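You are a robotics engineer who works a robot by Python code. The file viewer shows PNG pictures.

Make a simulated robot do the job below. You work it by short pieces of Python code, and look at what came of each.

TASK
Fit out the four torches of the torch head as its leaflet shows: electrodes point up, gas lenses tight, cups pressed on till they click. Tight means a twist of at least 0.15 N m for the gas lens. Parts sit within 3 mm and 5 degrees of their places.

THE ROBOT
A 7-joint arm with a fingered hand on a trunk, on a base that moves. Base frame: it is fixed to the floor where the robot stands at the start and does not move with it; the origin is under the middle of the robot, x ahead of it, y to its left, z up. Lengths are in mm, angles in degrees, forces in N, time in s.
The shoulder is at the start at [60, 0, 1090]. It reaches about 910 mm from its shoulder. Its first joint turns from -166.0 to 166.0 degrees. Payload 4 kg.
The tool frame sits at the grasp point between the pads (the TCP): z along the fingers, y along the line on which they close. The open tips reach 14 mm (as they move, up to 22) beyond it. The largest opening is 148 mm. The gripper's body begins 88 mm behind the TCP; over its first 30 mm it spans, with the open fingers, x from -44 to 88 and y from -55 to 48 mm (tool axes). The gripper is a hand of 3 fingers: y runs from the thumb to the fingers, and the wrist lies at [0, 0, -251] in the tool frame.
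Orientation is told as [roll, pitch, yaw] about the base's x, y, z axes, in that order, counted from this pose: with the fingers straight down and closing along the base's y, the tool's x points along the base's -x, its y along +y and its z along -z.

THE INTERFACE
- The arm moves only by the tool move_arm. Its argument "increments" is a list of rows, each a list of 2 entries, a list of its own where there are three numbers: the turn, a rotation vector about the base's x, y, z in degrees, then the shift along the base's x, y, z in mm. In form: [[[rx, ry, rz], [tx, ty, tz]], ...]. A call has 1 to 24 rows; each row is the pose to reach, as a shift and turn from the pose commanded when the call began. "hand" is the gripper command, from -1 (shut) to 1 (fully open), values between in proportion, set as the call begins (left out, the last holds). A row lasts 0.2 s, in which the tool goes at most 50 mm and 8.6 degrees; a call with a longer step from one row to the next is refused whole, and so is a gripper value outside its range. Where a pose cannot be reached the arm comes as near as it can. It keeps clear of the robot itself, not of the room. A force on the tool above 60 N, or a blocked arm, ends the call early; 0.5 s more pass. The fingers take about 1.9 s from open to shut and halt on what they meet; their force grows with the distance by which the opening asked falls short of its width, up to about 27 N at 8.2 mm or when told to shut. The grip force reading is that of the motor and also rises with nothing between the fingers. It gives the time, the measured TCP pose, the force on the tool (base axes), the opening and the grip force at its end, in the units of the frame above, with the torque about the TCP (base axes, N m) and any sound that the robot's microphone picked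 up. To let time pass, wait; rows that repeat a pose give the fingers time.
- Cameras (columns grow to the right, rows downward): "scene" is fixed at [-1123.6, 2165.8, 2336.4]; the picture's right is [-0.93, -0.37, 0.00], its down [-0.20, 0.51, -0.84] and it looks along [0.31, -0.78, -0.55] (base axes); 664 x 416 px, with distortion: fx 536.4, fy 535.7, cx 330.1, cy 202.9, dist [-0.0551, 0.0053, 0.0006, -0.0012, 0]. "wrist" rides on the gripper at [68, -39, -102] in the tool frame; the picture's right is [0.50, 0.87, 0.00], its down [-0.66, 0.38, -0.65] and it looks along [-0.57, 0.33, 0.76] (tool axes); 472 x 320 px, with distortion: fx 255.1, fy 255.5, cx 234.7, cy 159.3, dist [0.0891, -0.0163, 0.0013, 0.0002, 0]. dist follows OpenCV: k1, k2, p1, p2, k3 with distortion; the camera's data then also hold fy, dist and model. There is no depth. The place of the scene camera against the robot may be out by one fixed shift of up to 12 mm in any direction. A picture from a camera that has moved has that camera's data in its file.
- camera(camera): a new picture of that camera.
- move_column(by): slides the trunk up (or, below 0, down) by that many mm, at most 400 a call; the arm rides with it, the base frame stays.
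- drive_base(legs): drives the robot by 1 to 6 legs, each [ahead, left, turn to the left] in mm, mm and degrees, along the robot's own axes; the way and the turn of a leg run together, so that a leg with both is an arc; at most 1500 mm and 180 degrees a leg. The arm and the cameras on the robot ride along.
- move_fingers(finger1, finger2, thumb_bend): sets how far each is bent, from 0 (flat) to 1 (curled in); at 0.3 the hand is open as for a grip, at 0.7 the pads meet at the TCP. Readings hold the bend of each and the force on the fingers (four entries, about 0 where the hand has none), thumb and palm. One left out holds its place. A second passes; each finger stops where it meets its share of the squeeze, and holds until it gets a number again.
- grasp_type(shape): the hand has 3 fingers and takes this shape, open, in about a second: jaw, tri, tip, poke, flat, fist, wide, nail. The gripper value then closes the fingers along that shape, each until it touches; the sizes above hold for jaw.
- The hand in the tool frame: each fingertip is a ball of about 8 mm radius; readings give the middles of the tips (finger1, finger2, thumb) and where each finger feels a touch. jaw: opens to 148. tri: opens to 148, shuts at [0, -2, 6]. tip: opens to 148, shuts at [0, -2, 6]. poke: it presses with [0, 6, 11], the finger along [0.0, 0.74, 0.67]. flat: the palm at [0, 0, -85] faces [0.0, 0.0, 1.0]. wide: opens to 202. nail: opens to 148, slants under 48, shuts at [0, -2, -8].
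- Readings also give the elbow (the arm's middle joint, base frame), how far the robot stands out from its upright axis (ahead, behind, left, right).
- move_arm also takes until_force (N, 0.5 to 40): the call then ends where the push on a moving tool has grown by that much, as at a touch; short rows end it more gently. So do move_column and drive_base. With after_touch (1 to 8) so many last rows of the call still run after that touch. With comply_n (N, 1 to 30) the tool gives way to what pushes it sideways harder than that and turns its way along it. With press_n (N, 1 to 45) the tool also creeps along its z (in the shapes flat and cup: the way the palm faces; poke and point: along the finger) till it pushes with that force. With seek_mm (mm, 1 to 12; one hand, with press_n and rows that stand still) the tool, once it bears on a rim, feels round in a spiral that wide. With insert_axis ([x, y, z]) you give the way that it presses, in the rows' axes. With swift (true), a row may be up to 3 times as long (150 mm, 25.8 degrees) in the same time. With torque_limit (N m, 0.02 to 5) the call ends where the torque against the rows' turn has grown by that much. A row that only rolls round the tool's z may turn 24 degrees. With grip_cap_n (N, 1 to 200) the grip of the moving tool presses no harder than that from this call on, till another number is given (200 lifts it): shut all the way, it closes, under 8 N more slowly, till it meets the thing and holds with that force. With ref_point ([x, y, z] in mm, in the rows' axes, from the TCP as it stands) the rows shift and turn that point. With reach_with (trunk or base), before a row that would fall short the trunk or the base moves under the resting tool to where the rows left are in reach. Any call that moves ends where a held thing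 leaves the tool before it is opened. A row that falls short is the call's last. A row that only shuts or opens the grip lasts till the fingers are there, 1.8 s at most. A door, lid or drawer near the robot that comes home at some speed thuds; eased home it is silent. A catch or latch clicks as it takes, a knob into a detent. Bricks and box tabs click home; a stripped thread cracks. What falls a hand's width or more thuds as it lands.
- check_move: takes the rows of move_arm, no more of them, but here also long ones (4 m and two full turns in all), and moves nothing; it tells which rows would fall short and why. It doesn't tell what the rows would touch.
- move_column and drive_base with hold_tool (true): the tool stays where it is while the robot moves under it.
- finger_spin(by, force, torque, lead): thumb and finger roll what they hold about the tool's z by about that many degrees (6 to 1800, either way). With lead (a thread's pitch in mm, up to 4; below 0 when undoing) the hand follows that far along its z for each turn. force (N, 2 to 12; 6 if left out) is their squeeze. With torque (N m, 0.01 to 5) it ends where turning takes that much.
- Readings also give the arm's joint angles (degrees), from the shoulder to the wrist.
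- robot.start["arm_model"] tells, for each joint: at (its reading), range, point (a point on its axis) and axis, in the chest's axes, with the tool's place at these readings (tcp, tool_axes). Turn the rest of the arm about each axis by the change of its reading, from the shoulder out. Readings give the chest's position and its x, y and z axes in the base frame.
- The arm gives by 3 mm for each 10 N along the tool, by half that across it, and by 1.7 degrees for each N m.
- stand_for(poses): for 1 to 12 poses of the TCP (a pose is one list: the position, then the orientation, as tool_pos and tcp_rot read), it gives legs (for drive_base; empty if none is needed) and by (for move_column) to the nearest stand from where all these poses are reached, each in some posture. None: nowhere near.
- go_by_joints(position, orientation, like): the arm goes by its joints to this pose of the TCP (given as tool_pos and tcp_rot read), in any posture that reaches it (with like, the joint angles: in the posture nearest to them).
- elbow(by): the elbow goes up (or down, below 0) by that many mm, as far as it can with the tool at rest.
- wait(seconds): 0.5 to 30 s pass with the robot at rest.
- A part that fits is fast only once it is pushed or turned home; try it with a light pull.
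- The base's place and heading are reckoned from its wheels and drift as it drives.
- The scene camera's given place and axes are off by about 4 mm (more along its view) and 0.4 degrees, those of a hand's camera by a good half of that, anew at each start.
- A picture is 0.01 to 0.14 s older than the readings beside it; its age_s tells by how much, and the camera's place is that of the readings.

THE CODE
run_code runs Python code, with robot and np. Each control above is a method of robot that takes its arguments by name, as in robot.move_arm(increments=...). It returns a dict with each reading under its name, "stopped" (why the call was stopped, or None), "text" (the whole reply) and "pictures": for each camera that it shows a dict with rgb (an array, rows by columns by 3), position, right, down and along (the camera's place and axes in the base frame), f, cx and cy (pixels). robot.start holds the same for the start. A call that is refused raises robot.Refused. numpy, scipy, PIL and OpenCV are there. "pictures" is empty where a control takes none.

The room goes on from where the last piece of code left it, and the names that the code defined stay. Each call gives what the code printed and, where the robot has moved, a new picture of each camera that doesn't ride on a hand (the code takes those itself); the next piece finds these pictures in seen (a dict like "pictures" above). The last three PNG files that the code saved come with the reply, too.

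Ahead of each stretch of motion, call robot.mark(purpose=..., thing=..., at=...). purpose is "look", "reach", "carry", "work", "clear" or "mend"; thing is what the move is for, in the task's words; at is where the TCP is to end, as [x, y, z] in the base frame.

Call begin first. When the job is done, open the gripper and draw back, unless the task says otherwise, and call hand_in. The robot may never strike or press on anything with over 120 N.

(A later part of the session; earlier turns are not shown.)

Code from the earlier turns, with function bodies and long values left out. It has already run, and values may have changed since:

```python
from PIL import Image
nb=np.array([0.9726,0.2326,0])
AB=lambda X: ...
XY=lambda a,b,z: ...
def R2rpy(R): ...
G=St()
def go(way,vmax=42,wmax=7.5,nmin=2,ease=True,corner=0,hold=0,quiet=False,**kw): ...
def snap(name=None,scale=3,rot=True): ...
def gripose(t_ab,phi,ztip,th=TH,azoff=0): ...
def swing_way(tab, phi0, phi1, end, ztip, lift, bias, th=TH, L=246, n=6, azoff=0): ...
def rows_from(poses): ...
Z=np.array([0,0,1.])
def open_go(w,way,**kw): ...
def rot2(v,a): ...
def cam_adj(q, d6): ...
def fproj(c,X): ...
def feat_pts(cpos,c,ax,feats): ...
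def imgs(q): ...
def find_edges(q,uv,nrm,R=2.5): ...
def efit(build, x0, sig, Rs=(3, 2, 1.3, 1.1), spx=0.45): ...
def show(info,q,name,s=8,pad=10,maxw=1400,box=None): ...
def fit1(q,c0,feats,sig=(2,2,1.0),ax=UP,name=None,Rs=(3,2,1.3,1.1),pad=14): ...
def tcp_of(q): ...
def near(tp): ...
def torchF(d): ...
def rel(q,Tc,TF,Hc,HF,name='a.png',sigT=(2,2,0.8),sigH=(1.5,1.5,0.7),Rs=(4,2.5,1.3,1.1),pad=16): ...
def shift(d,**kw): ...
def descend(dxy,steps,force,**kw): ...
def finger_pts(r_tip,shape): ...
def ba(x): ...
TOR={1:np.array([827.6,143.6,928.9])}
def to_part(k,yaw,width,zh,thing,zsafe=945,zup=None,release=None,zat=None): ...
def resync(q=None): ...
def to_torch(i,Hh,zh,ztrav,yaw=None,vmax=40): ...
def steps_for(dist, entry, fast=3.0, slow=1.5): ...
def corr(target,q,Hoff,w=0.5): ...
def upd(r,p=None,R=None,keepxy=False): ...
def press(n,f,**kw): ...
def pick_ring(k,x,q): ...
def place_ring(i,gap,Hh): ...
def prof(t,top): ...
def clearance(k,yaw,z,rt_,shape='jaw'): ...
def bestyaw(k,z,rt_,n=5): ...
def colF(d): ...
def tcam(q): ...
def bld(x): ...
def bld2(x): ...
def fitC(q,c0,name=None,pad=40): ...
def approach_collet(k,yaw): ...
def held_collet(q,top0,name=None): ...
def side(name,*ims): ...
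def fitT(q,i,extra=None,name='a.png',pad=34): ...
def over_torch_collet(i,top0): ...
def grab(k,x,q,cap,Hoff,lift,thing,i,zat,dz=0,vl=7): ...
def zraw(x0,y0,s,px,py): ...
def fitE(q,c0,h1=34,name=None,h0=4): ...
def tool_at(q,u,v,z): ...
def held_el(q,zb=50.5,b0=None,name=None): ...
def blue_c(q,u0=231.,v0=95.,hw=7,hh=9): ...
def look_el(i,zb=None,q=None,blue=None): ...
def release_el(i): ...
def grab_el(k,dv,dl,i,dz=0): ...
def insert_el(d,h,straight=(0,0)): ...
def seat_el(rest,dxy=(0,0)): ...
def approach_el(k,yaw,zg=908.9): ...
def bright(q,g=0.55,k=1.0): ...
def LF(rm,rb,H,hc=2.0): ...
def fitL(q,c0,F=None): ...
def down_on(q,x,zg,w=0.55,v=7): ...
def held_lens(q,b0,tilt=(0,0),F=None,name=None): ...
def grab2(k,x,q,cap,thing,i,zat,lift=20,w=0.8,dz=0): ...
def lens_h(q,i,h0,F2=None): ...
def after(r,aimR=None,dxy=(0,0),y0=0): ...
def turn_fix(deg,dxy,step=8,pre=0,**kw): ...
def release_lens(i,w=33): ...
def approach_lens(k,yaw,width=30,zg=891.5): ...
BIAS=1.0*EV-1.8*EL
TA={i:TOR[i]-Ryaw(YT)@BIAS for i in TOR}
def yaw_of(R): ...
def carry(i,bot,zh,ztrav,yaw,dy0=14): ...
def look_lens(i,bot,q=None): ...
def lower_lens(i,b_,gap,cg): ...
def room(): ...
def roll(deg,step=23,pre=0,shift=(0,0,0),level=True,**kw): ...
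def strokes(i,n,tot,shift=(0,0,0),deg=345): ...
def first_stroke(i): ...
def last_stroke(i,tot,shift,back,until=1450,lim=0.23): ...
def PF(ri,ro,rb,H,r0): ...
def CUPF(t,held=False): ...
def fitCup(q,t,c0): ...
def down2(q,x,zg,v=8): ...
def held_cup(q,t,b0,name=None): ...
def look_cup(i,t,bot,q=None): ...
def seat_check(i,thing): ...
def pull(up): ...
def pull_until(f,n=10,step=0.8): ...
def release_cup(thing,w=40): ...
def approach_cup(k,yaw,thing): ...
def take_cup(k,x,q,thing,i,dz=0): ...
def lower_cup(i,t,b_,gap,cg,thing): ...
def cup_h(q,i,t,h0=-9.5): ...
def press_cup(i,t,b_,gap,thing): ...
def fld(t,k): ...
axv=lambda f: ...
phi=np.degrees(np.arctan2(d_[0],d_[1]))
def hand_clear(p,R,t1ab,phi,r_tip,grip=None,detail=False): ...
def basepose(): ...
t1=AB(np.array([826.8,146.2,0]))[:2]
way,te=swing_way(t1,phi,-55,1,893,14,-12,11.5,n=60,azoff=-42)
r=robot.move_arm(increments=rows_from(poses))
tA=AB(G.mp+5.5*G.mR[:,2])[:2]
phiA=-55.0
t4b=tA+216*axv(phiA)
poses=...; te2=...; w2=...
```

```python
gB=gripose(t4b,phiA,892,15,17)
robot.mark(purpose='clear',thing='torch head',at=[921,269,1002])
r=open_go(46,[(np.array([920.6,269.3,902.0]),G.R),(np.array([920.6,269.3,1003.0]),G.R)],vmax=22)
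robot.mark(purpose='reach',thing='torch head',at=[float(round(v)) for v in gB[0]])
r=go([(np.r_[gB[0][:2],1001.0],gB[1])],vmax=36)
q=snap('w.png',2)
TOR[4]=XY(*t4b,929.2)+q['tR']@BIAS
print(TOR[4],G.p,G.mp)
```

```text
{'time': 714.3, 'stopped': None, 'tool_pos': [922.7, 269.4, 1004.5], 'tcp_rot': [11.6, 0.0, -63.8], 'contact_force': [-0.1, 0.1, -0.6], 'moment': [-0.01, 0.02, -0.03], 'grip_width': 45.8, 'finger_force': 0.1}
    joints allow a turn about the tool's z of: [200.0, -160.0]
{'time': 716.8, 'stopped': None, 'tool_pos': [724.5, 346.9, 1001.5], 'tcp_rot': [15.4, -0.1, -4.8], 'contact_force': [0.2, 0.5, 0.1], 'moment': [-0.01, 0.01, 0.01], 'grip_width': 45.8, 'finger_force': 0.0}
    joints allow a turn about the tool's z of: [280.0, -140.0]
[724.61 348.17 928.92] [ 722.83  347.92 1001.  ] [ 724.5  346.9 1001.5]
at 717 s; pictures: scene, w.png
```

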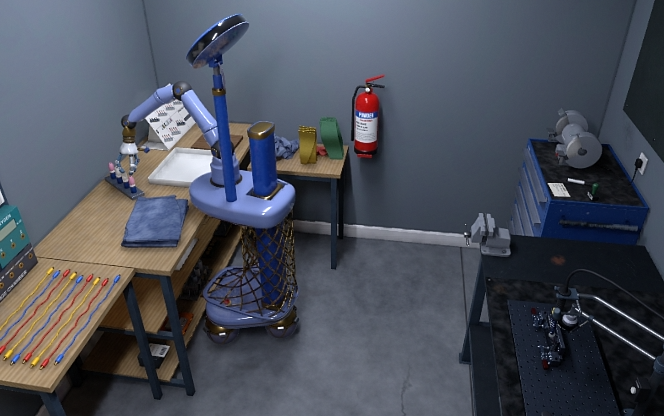

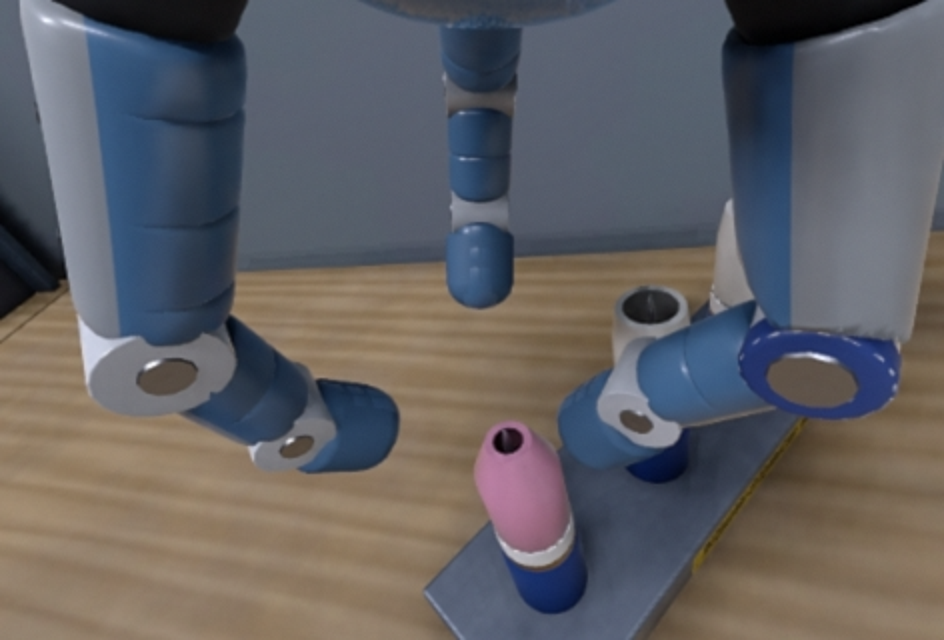

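```python
x4=fitT(q,4,extra=[],name='a.png')-q['tR']@BIAS
TOR[3]=XY(*(tA+144*axv(phiA)),929.2)+q['tR']@BIAS
x3=fitT(q,3,extra=[],name='b.png')-q['tR']@BIAS
a4,a3=AB(x4),AB(x3); print(x4,a4,a3,t4b)
d=a4[:2]-tA; print(np.linalg.norm(d),np.degrees(np.arctan2(d[0],d[1])))
d=a4[:2]-a3[:2]; print(np.linalg.norm(d),np.degrees(np.arctan2(d[0],d[1])))
```

```text
torch [726.42 345.69 929.31] 0.18
torch [793.58 319.19 928.84] 0.3
[724.74 346.85 929.59] [785.56 168.77 929.59] [844.72 127.38 929.12] [784.34 171.6 ]
213.38827507434 -55.43407061578837
72.19871570405101 -55.01947103871759
at 717 s; pictures: a.png, b.png
```

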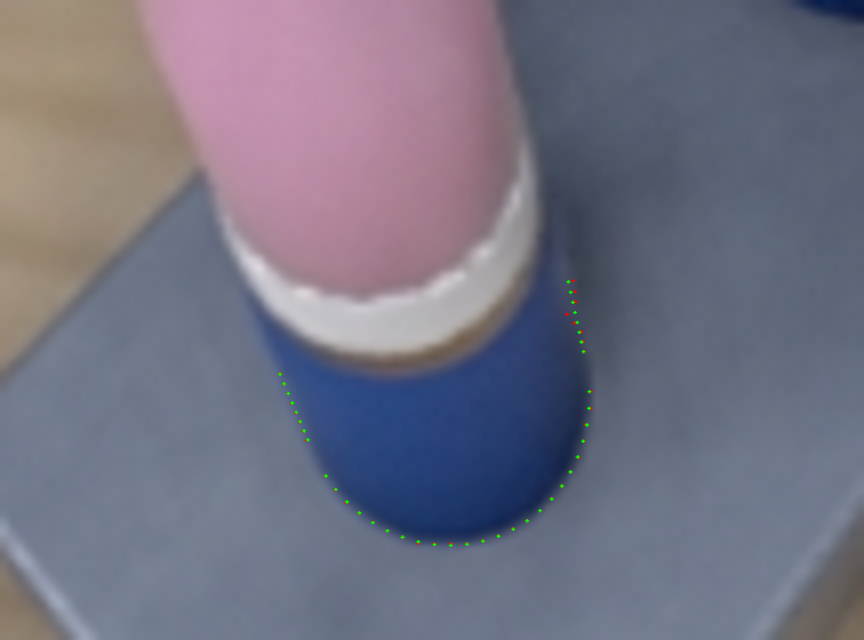

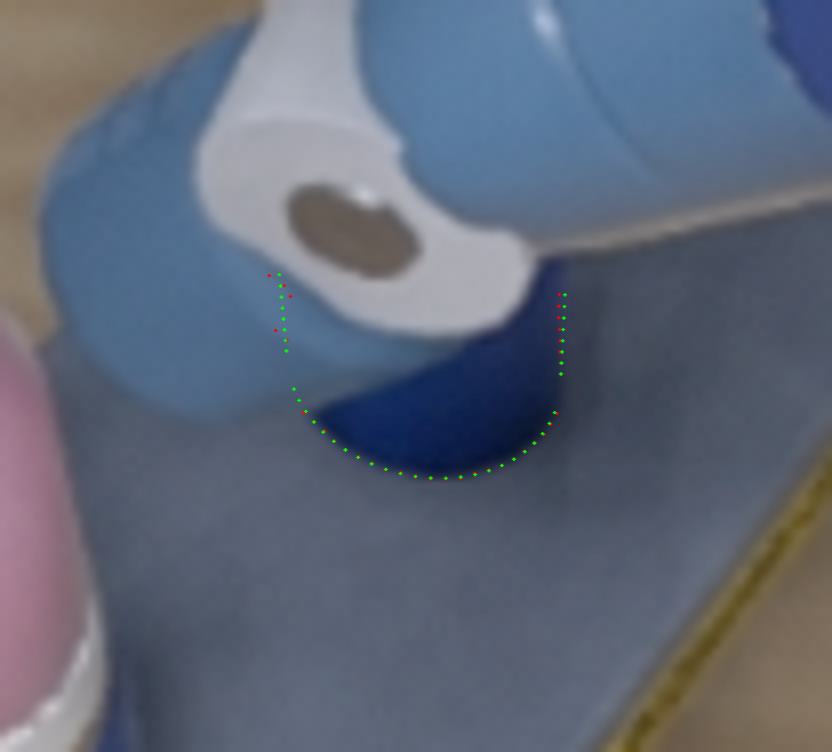

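```python
t4b=a4[:2].copy(); phiA=-55.2; t1b=t4b-216*axv(phiA)
gB=gripose(t4b,phiA,893,15,17); print(gB[0])
cl=[hand_clear(gB[0]+Z*dz,gB[1],t1b,phiA,31,grip=None) for dz in (95,80,65,50,35,20,10,0)]
print([(c[3],c[4]) for c in cl])
assert min(min(c[3]+c[4]) for c in cl)>4.5
off=np.array([-1.0,0.4,0])
r=go([(gB[0]+off+Z*90,gB[1]),(gB[0]+off+Z*22,gB[1])],vmax=16)
print(G.p,G.mp)
e=gB[0][:2]-G.mp[:2]; print(e)
r=descend(np.clip(e,-2,2)*0.7,[5,5,5,4,3],3.0)
q=snap('w.png',2)
```

```text
[724.67 345.45 898.31]
[((42.6, 107.8), (17.5, 110.3)), ((36.2, 93.8), (10.7, 95.8)), ((31.4, 79.9), (6.5, 81.4)), ((26.3, 66.3), (6.5, 66.9)), ((21.2, 53.1), (6.0, 52.4)), ((17.0, 40.9), (5.5, 37.9)), ((14.9, 33.7), (5.5, 28.2)), ((13.4, 28.1), (5.5, 18.6))]
{'time': 718.5, 'stopped': None, 'tool_pos': [725.3, 344.6, 921.0], 'tcp_rot': [15.4, 0.0, -4.8], 'contact_force': [-0.4, -0.1, 0.2], 'moment': [-0.02, 0.01, -0.02], 'grip_width': 45.8, 'finger_force': 0.1}
    joints allow a turn about the tool's z of: [290.0, -140.0]
[723.67 345.85 920.31] [725.3 344.6 921. ]
[-0.63  0.85]
{'time': 719.9, 'stopped': None, 'tool_pos': [724.7, 346.2, 899.9], 'tcp_rot': [15.4, 0.0, -4.8], 'contact_force': [-0.2, -0.5, 0.0], 'moment': [0.02, 0.06, 0.02], 'grip_width': 45.8, 'finger_force': 0.0}
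    joints allow a turn about the tool's z of: [290.0, -140.0]
at 720 s; pictures: scene, w.png
```

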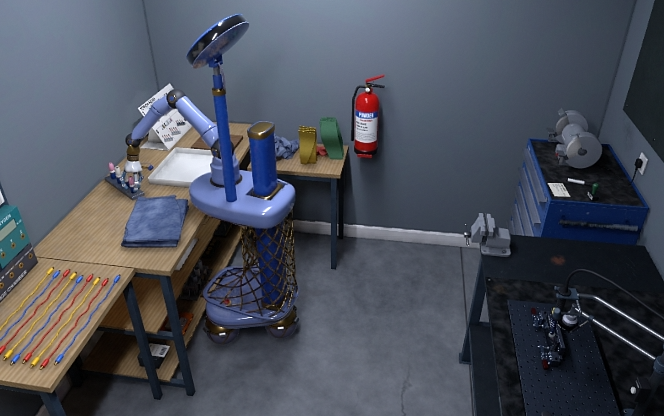

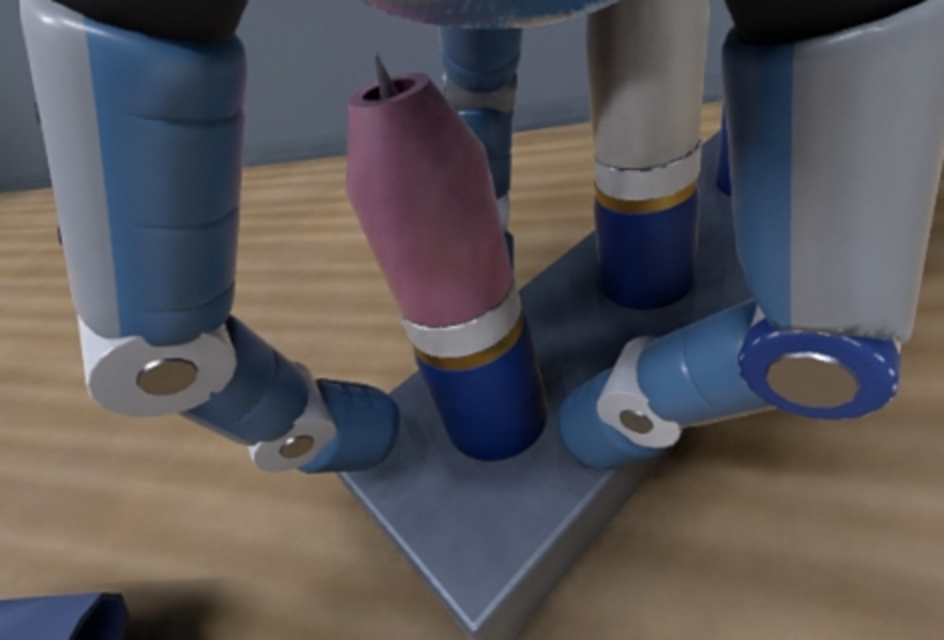

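```python
r=go([(G.p-Z*3.0,G.R)],nmin=1)
r=robot.move_arm(increments=[[[0,0,0],[0,0,0]]]*2,hand=-1,grip_cap_n=200); upd(r,G.p,G.R); print(r['text'])
q=snap('w.png',2)
print(G.p)
w2,te2=swing_way(t4b,phiA,-2,-1,892,14,-12,15,n=60,azoff=17)
poses=[(w2[0][0]-Z*14*(1-f),w2[0][1]) for f in (0.35,0.7,1.0)]+[w2[i] for i in (1,4,8,13,18,23,28,33,38,43,48,52,55,58,60)]+[(w2[-1][0]-Z*21*f,w2[-1][1]) for f in (0.2,0.5,0.8,1.0)]
print(len(poses),te2,te2-108*axv(-2)); print(robot.check_move(increments=rows_from(poses))['text'])
```

```text
{'time': 721.2, 'stopped': None, 'tool_pos': [725.3, 345.1, 895.3], 'tcp_rot': [15.2, -0.1, -4.7], 'contact_force': [-0.1, 0.0, 2.3], 'moment': [-0.06, 0.01, -0.01], 'grip_width': 46.1, 'finger_force': 0.0}
    touch: [-, -, [-0.4, -33.4, 15.3]]
    joints allow a turn about the tool's z of: [290.0, -140.0]
time: 723.4
tool_pos: [725.8, 345.9, 894.7]
tcp_rot: [15.1, 0.1, -4.6]
contact_force: [-1.3, 2.1, 0.4]
mean force: [-0.21, 0.36, 0.15]
moment: [-0.07, 0.02, -0.07]
grip_width: 25.7
finger_force: 19.1
shape: tip
bend: [0.64, 0.64, 0.62]
finger forces: [18.0, 17.5, 0.1, 0.0, 16.8, 0.1]
fingertips: [[16.6, 10.4, 6.2], [-17.4, 9.9, 6.2], [0.0, -19.6, 3.8]]
touch: [[12.0, 7.7, 4.7], [-12.0, 6.5, 5.1], [0.0, -16.1, 6.1]]
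joint angles: [15.5, 49.9, 31.3, 96.2, -14.5, 36.5, -68.4]
elbow: [502.9, 168.1, 1348.7]
joints allow a turn about the tool's z of: [290.0, -140.0]
trunk travel left (down, up): [-590.0, 0.0]
robot x, y, heading: [171.6, 221.1, -0.1]
stands out: [615.0, 325.0, 328.0, 325.0]
chest position: [169.5, 221.0, 1155.6]
chest axes: [[1.0, 0.0006, -0.0003], [-0.0006, 1.0, -0.0003], [0.0003, 0.0003, 1.0]]
[723.23 346.45 895.31]
22 [973.84 283.66] [977.6  175.73]
every row is in reach
fingertips at the last pose, as now bent (base frame): [[882.0, 522.0, 887.0], [900.0, 493.0, 887.0], [866.0, 492.0, 881.0]]
at 723 s; pictures: scene, w.png
```

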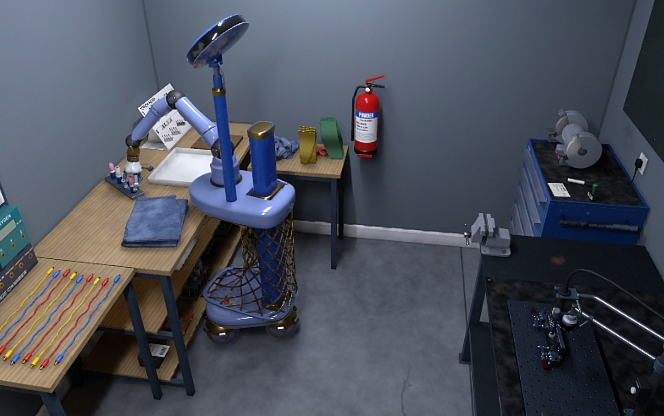

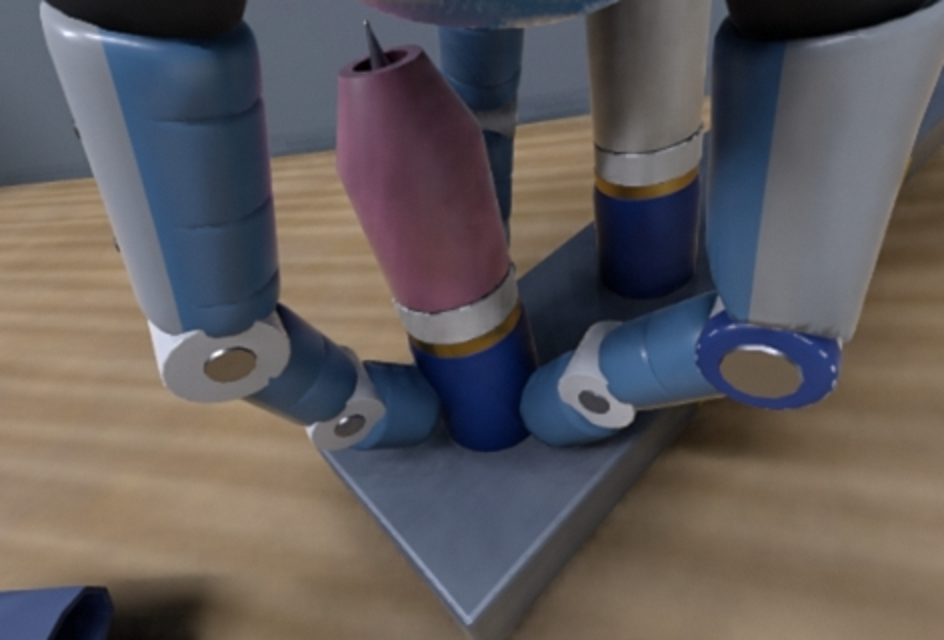

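```python
poses=[(w2[0][0]-Z*14*(1-f),w2[0][1]) for f in (0.3,0.65,1.0)]+[w2[i] for i in (1,4,8,13,18,23,28,33,38,43,48,52,55,58,60)]+[(w2[-1][0]-Z*20*f,w2[-1][1]) for f in (0.2,0.5,0.8,1.0)]
poses=[(p_+np.array([-0.7,0.5,0]),R_) for p_,R_ in poses]
robot.mark(purpose='carry',thing='torch head',at=[float(round(v)) for v in poses[-1][0]])
r=robot.move_arm(increments=rows_from(poses)); upd(r,*poses[-1]); print(r['text'])
q=snap('w.png',2); print(te2,G.p,AB(G.mp+5.5*G.mR[:,2]))
```

```text
time: 728.1
tool_pos: [881.6, 502.0, 897.6]
tcp_rot: [15.1, -0.2, -57.7]
contact_force: [2.2, 1.1, -12.8]
moment: [-0.16, 0.05, -0.04]
grip_width: 25.2
finger_force: 26.6
shape: tip
bend: [0.64, 0.64, 0.62]
finger forces: [24.1, 24.8, 0.1, 0.0, 23.2, 0.1]
fingertips: [[17.8, 9.0, 6.1], [-16.9, 9.6, 5.8], [-0.1, -21.3, 5.0]]
touch: [[12.7, 7.7, 4.9], [-12.9, 6.9, 4.8], [-0.2, -16.1, 6.3]]
joint angles: [-19.4, 72.1, 8.8, 39.8, -7.1, 53.6, -7.8]
elbow: [539.3, 336.0, 1224.8]
joints allow a turn about the tool's z of: [190.0, -180.0]
trunk travel left (down, up): [-590.0, 0.0]
robot x, y, heading: [171.6, 221.1, -0.1]
stands out: [763.0, 325.0, 336.0, 325.0]
chest position: [169.8, 221.8, 1154.6]
chest axes: [[1.0, 0.0005, -0.0013], [-0.0005, 1.0, -0.0006], [0.0013, 0.0006, 1.0]]
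[973.84 283.66] [879.27 502.14 891.31] [975.57 283.63 892.29]
at 728 s; pictures: scene, w.png
```

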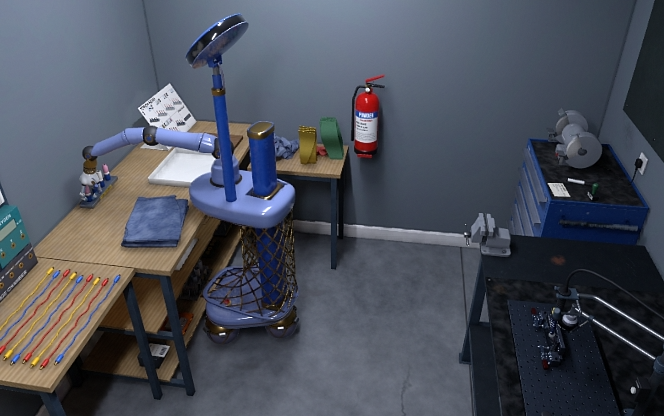

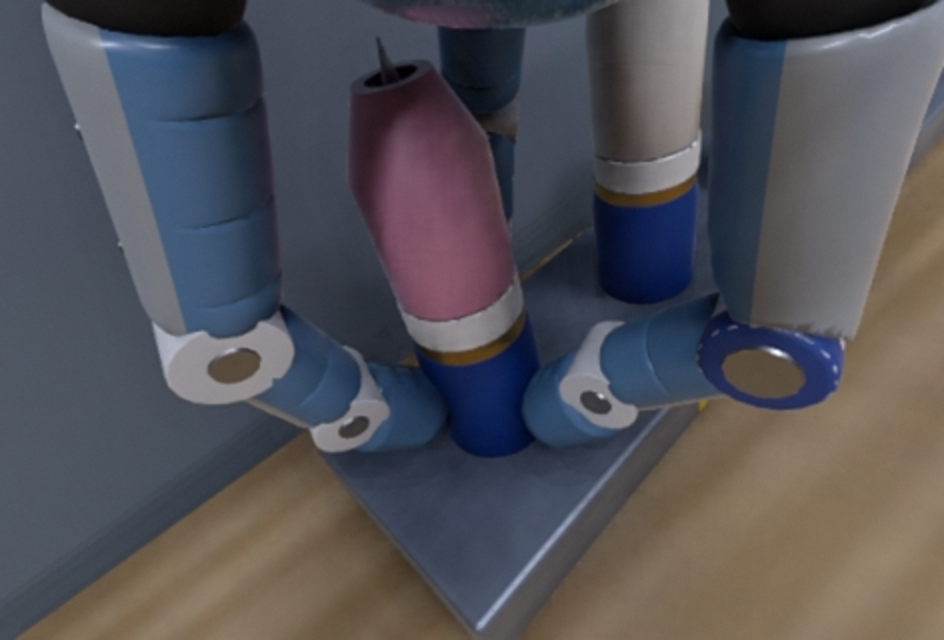

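```python
s0=robot.start['pictures']['scene']; s1=robot.camera(camera='scene')['pictures']['scene']
box=(55,150,145,220)
ims=[Image.fromarray(s['rgb']).crop(box).resize((720,560),Image.BICUBIC) for s in (s0,s1)]
W=Image.new('RGB',(1440,560)); W.paste(ims[0],(0,0)); W.paste(ims[1],(720,0)); W.save('cmp.png')
TOR[4]=XY(975.6,283.6,929.2)+q['tR']@BIAS; TOR[3]=XY(*(np.array([975.6,283.6])-72*axv(-2)),929.2)+q['tR']@BIAS
x4=fitT(q,4,extra=[],name='a.png')-q['tR']@BIAS; x3=fitT(q,3,extra=[],name='b.png')-q['tR']@BIAS
a4,a3=AB(x4),AB(x3); d=a4[:2]-a3[:2]; f=np.degrees(np.arctan2(d[0],d[1])); print(a4,a3,np.linalg.norm(d),f,a4[:2]-108*axv(f), np.linalg.norm(a4[:2]-108*axv(f)-[967,196]))
```

```text
torch [880.96 501.03 928.45] 0.29
torch [902.08 431.25 927.75] 0.24
[973.76 284.39 928.72] [978.07 211.61 928.02] 72.90636523943279 -3.3924696455279184 [980.15 176.58] 23.453365116340564
at 728 s; pictures: cmp.png, a.png, b.png
```

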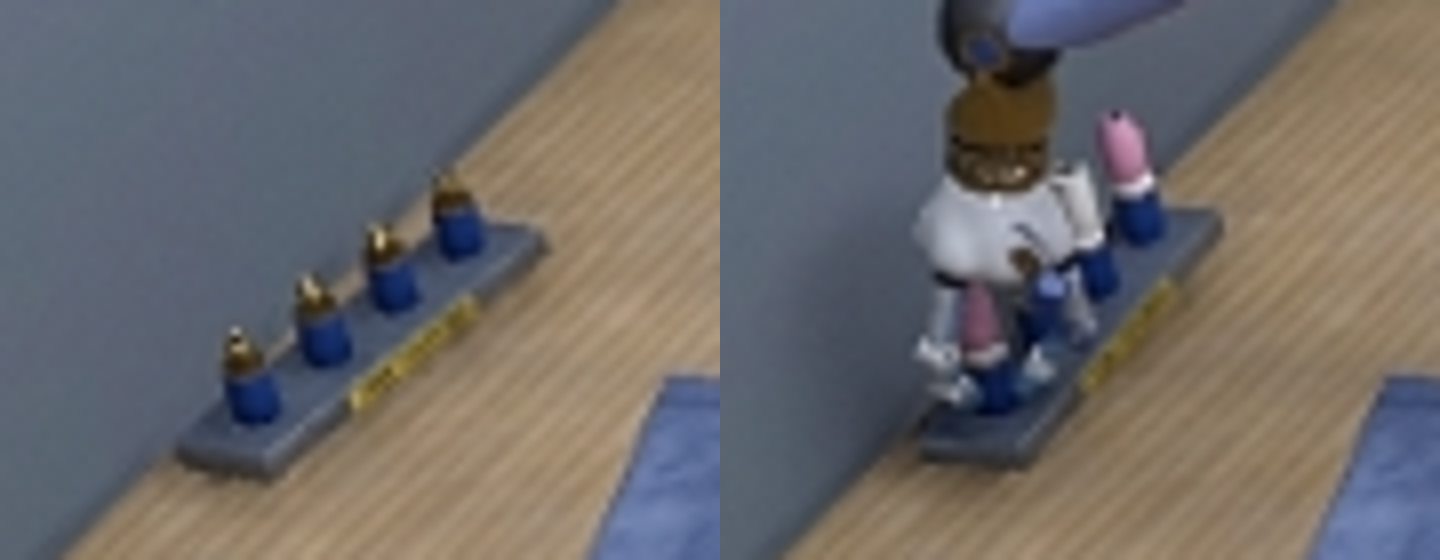

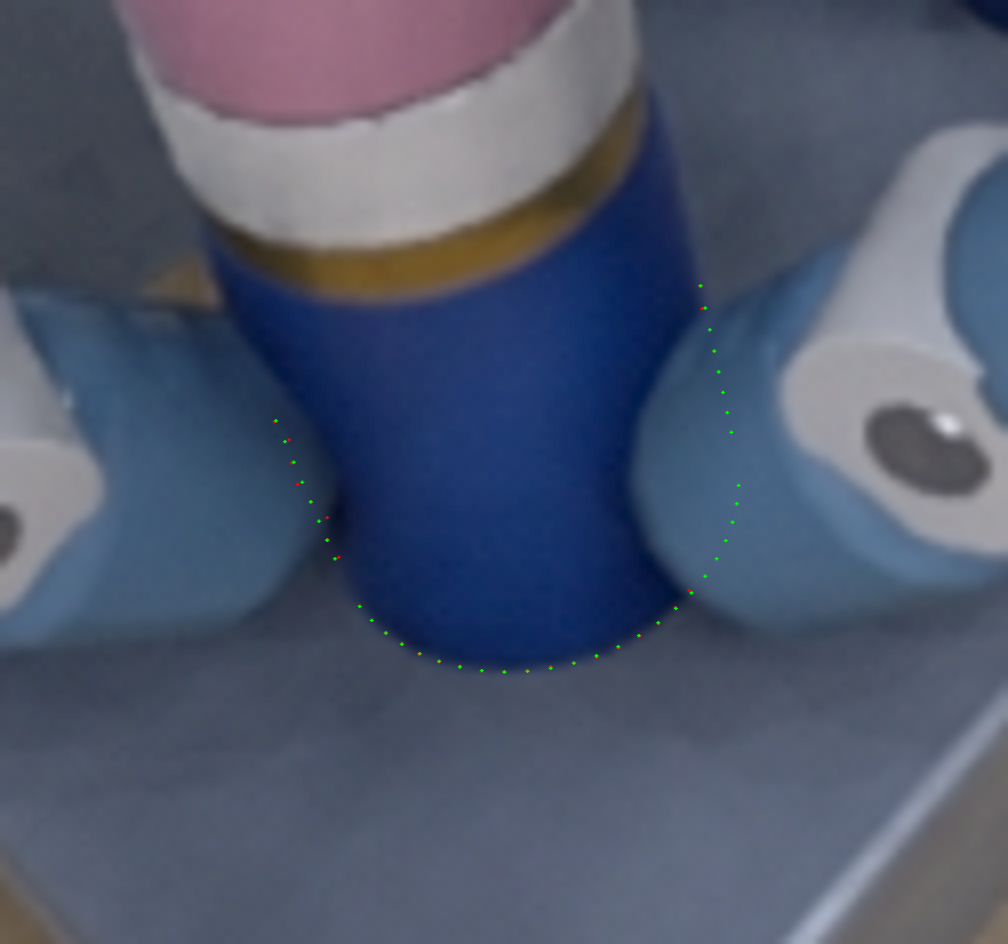

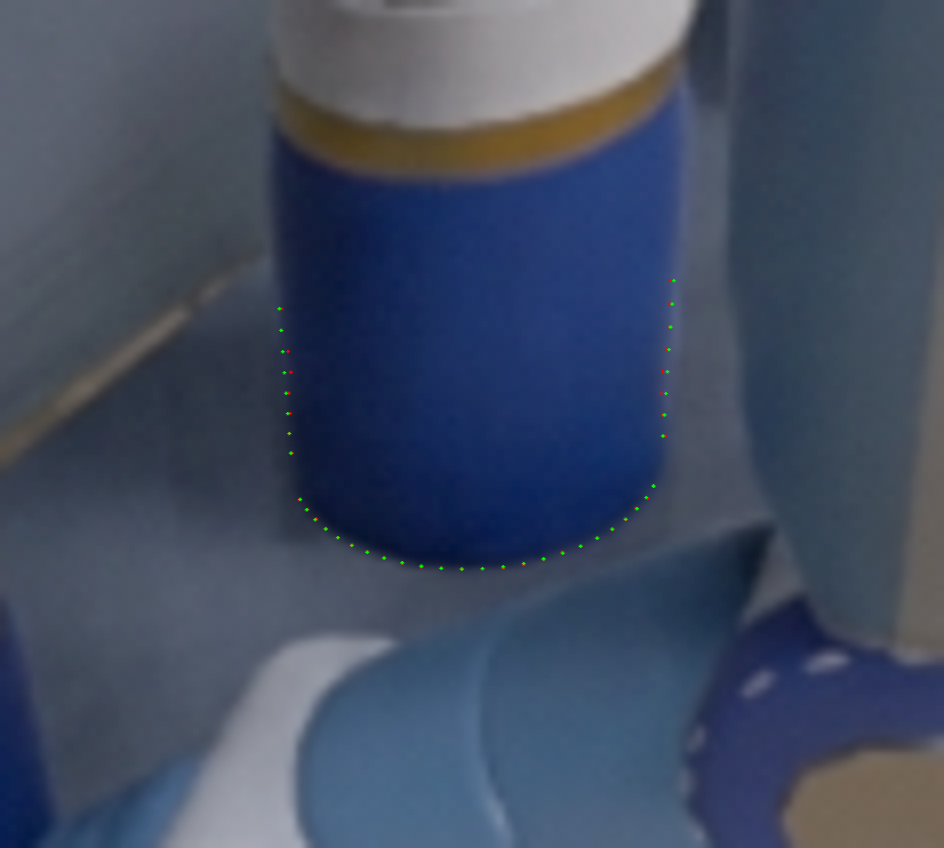

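```python
pe=np.array([770.0,365.0,1040.0]); Re=gripose(np.array([800,170]),-35,893,15,17)[1]
print(R2rpy(Re))
up=[(np.array([879.8,501.8,902.0]),G.R),(np.array([879.8,501.8,1000.0]),G.R)]
print(robot.check_move(increments=rows_from(up+[(pe,Re)]))['text'][:200])
robot.mark(purpose='clear',thing='torch head',at=[770,365,1040])
r=open_go(45,up,vmax=22)
q=snap('w.png',2)
print(hand_clear(G.mp,G.mR,a4[:2]-216*axv(f),f,31))
```

```text
[ 15.     0.   -24.55]
every row is in reach
fingertips at the last pose, as now bent (base frame): [[760.0, 381.0, 1037.0], [790.0, 367.0, 1037.0], [763.0, 347.0, 1030.0]]
{'time': 732.2, 'stopped': None, 'tool_pos': [881.4, 502.7, 1000.7], 'tcp_rot': [14.7, -0.1, -57.7], 'contact_force': [0.4, -0.3, -0.3], 'moment': [0.03, -0.02, 0.02], 'grip_width': 45.8, 'finger_force': 0.1}
    joints allow a turn about the tool's z of: [190.0, -170.0]
{1: (99.0, 193.4), 2: (99.0, 143.0), 3: (46.8, 115.0), 4: (21.6, 117.1)}
at 732 s; pictures: scene, w.png
```

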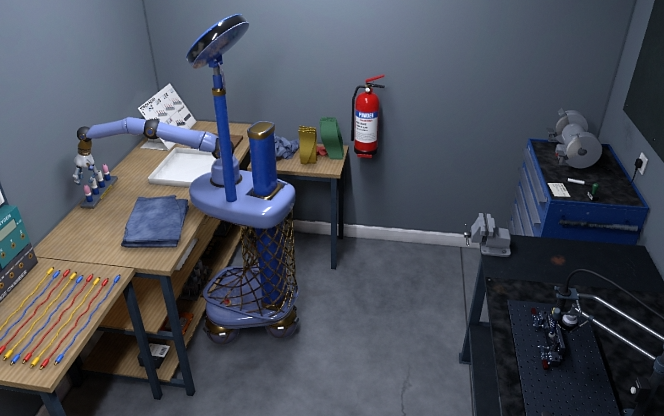

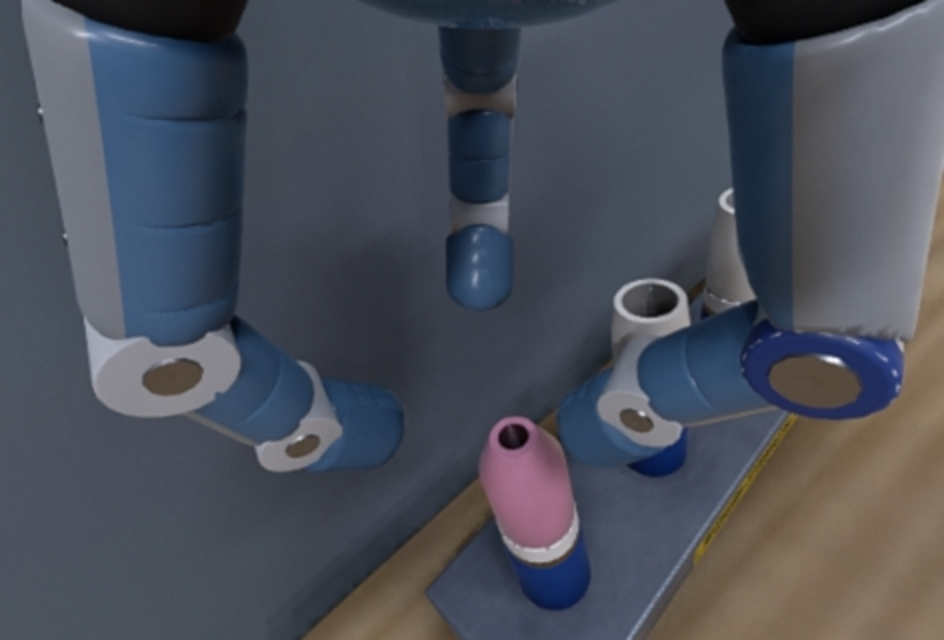

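```python
pe=np.array([745.0,360.0,1035.0])
r=go([(pe,Re)],vmax=36,hand=1.0,hold=1)
q=snap('w.png',3)
s1=robot.camera(camera='scene')['pictures']['scene']
box=(55,150,145,220)
ims=[Image.fromarray(s['rgb']).crop(box).resize((720,560),Image.BICUBIC) for s in (s0,s1)]
W=Image.new('RGB',(1440,560)); W.paste(ims[0],(0,0)); W.paste(ims[1],(720,0)); W.save('cmp.png')
box=(0,70,330,300)
ims=[Image.fromarray(s['rgb']).crop(box).resize((825,575),Image.BICUBIC) for s in (s0,s1)]
W=Image.new('RGB',(1650,575)); W.paste(ims[0],(0,0)); W.paste(ims[1],(825,0)); W.save('cmp2.png')
```

```text
{'time': 734.3, 'stopped': None, 'tool_pos': [745.5, 360.1, 1037.7], 'tcp_rot': [15.2, 0.1, -24.5], 'contact_force': [-0.5, 0.6, -0.2], 'moment': [0.0, -0.03, 0.01], 'grip_width': 147.8, 'finger_force': 0.1}
    joints allow a turn about the tool's z of: [260.0, -160.0]
at 734 s; pictures: scene, w.png, cmp.png, cmp2.png
```

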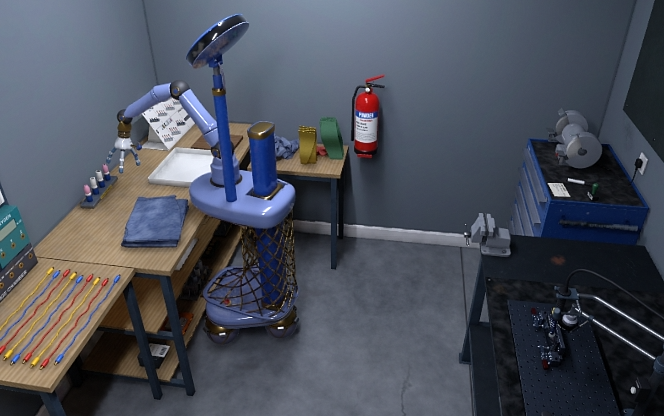

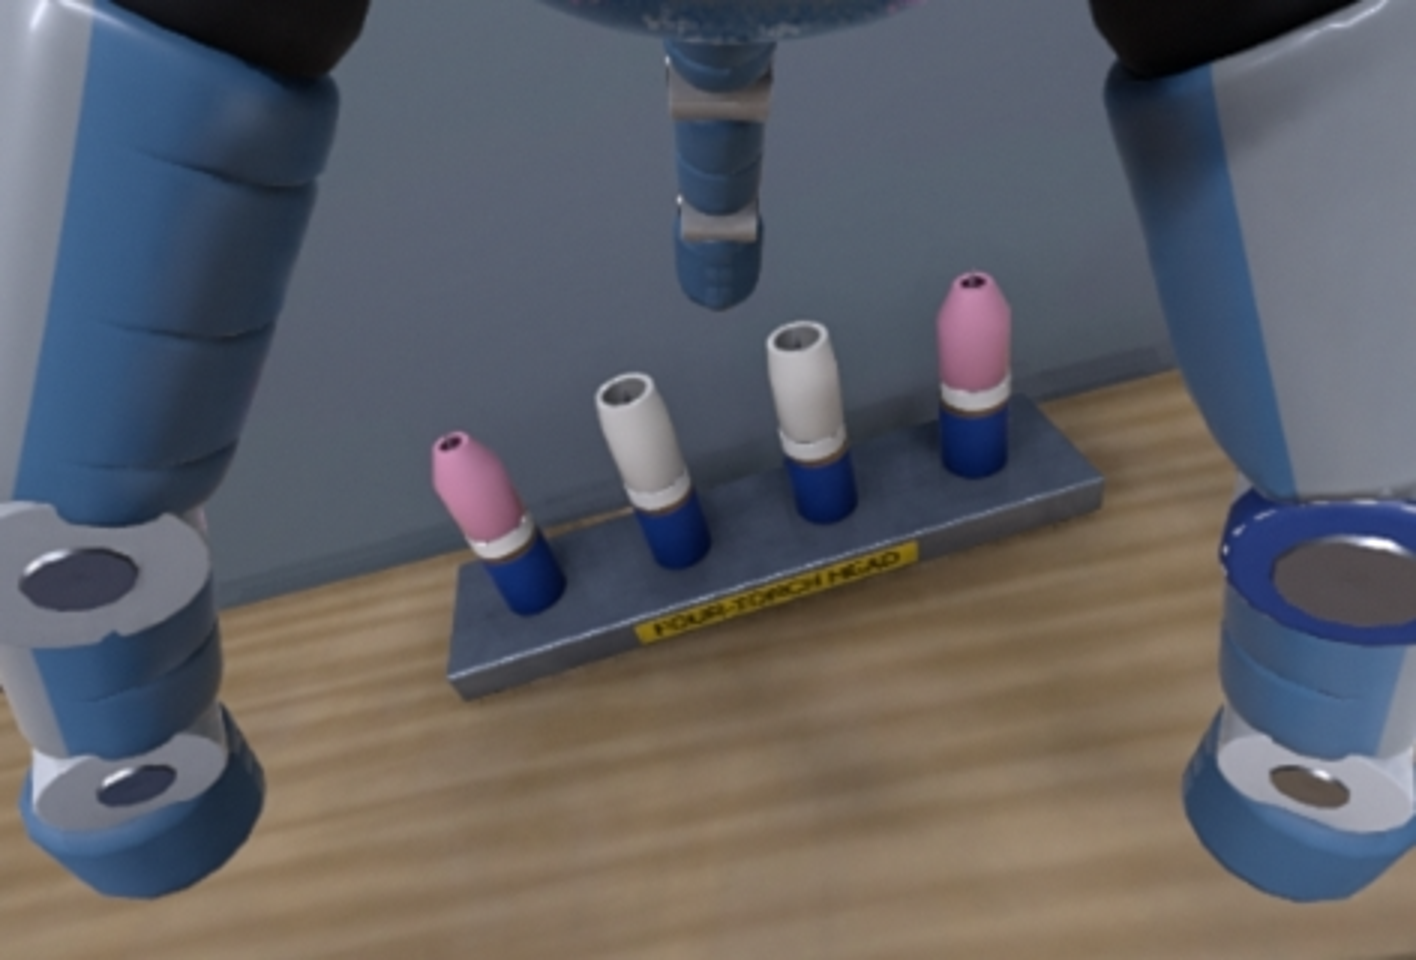

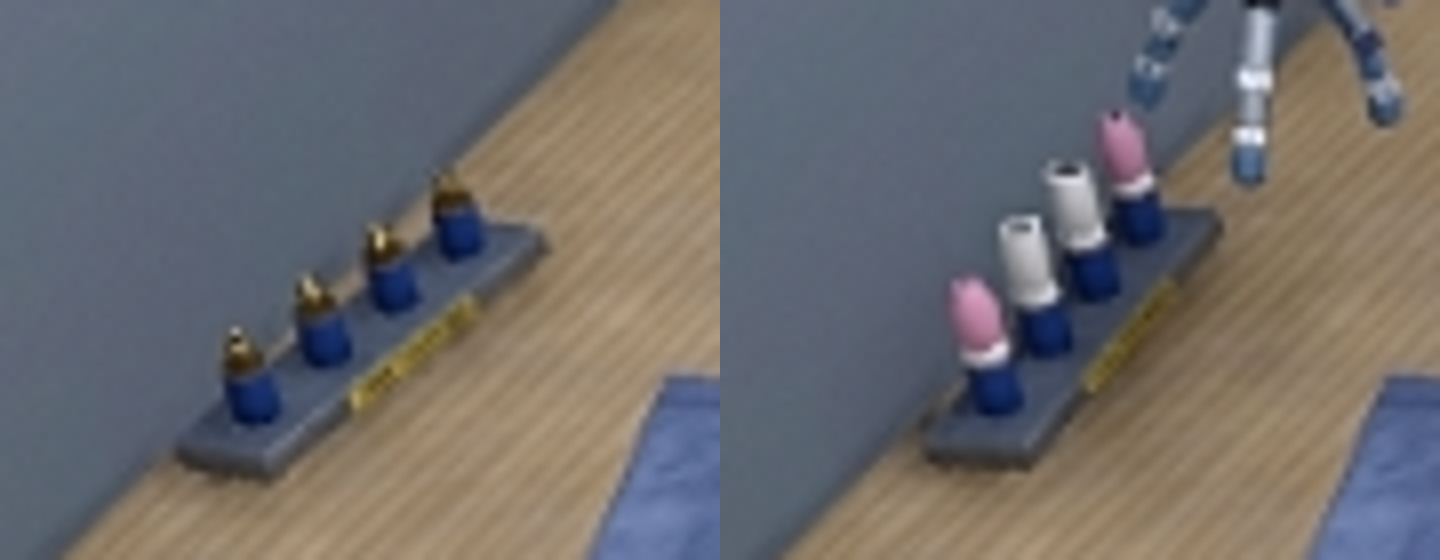

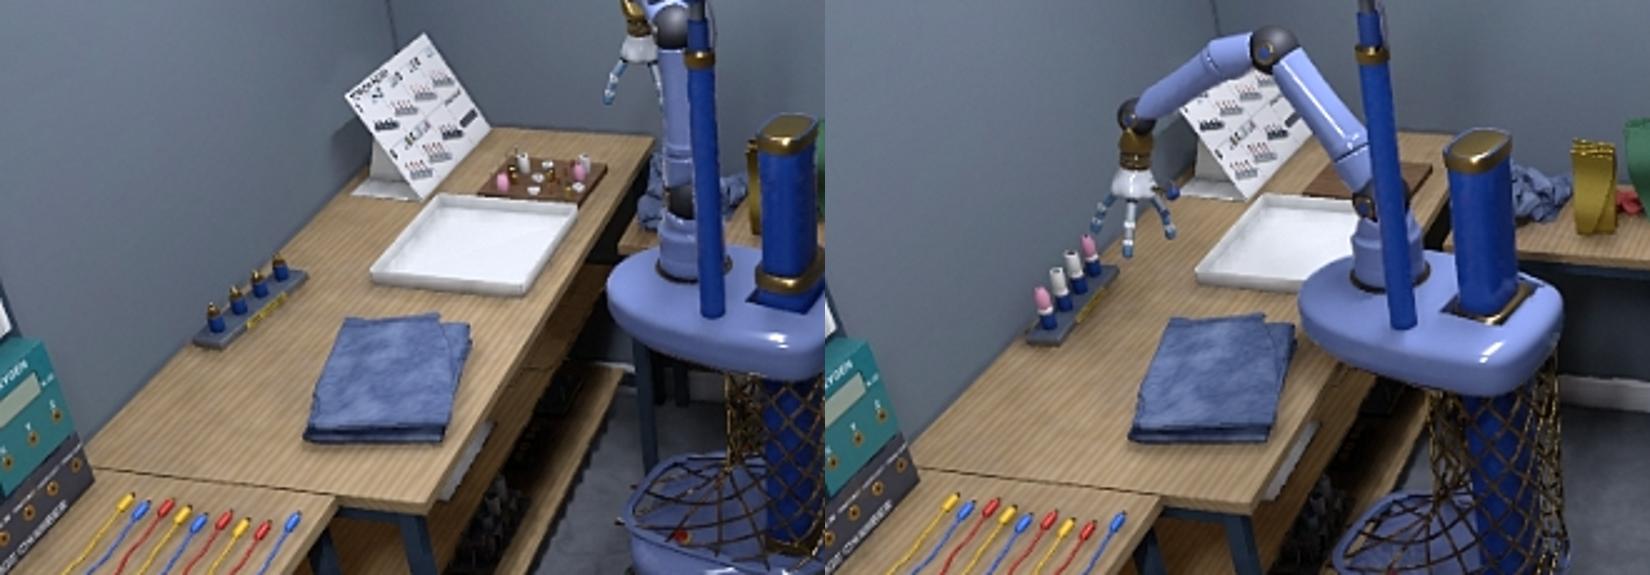

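```python
P={}
for i in (1,2,3,4):
    TOR[i]=XY(*(a4[:2]-72*(4-i)*axv(-2.5)),929.2)+q['tR']@BIAS
    P[i]=fitT(q,i,extra=[],name=None)-q['tR']@BIAS
A={i:AB(P[i]) for i in P}; d=A[4][:2]-A[1][:2]; c=(A[4][:2]+A[1][:2])/2
print(A,np.linalg.norm(d),np.degrees(np.arctan2(d[0],d[1])),c,np.linalg.norm(c-[967,196]))
TA0=dict(TA)
for i in P: TA[i]=np.r_[P[i][:2],929.2]
for i,t in zip((1,2,3,4),('p','w','w','p')):
    try: cup_h(q,i,t,h0=-8.5)
    except Exception as e: print(i,repr(e))
```

```text
torch [943.22 293.36 928.75] 0.26
torch [921.73 362.02 928.68] 0.17
torch [900.44 430.81 928.51] 0.14
torch [879.11 499.7  928.39] 0.15
{1: array([984.85,  67.82, 929.03]), 2: array([979.92, 139.6 , 928.96]), 3: array([975.21, 211.46, 928.79]), 4: array([970.49, 283.42, 928.67])} 216.07891651466312 -3.81090553672584 [977.67 175.62] 23.00071365805369
torch [943.69 293.27 928.55] 0.33
cup bottom rel stud top -7.82 +- 0.29 [944.19 293.26 928.07] 0.31
torch [922.02 362.07 928.6 ] 0.23
cup bottom rel stud top -7.82 +- 0.3 [922.4  362.14 928.2 ] 0.41
torch [900.61 430.92 928.57] 0.18
cup bottom rel stud top -7.83 +- 0.3 [900.97 431.11 928.15] 0.39
torch [879.17 499.83 928.51] 0.22
cup bottom rel stud top -7.9 +- 0.29 [879.6  500.11 928.02] 0.27
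at 734 s; pictures: none, as the robot has not moved
```

Request:
hand_in()

```text
Handed in.
```

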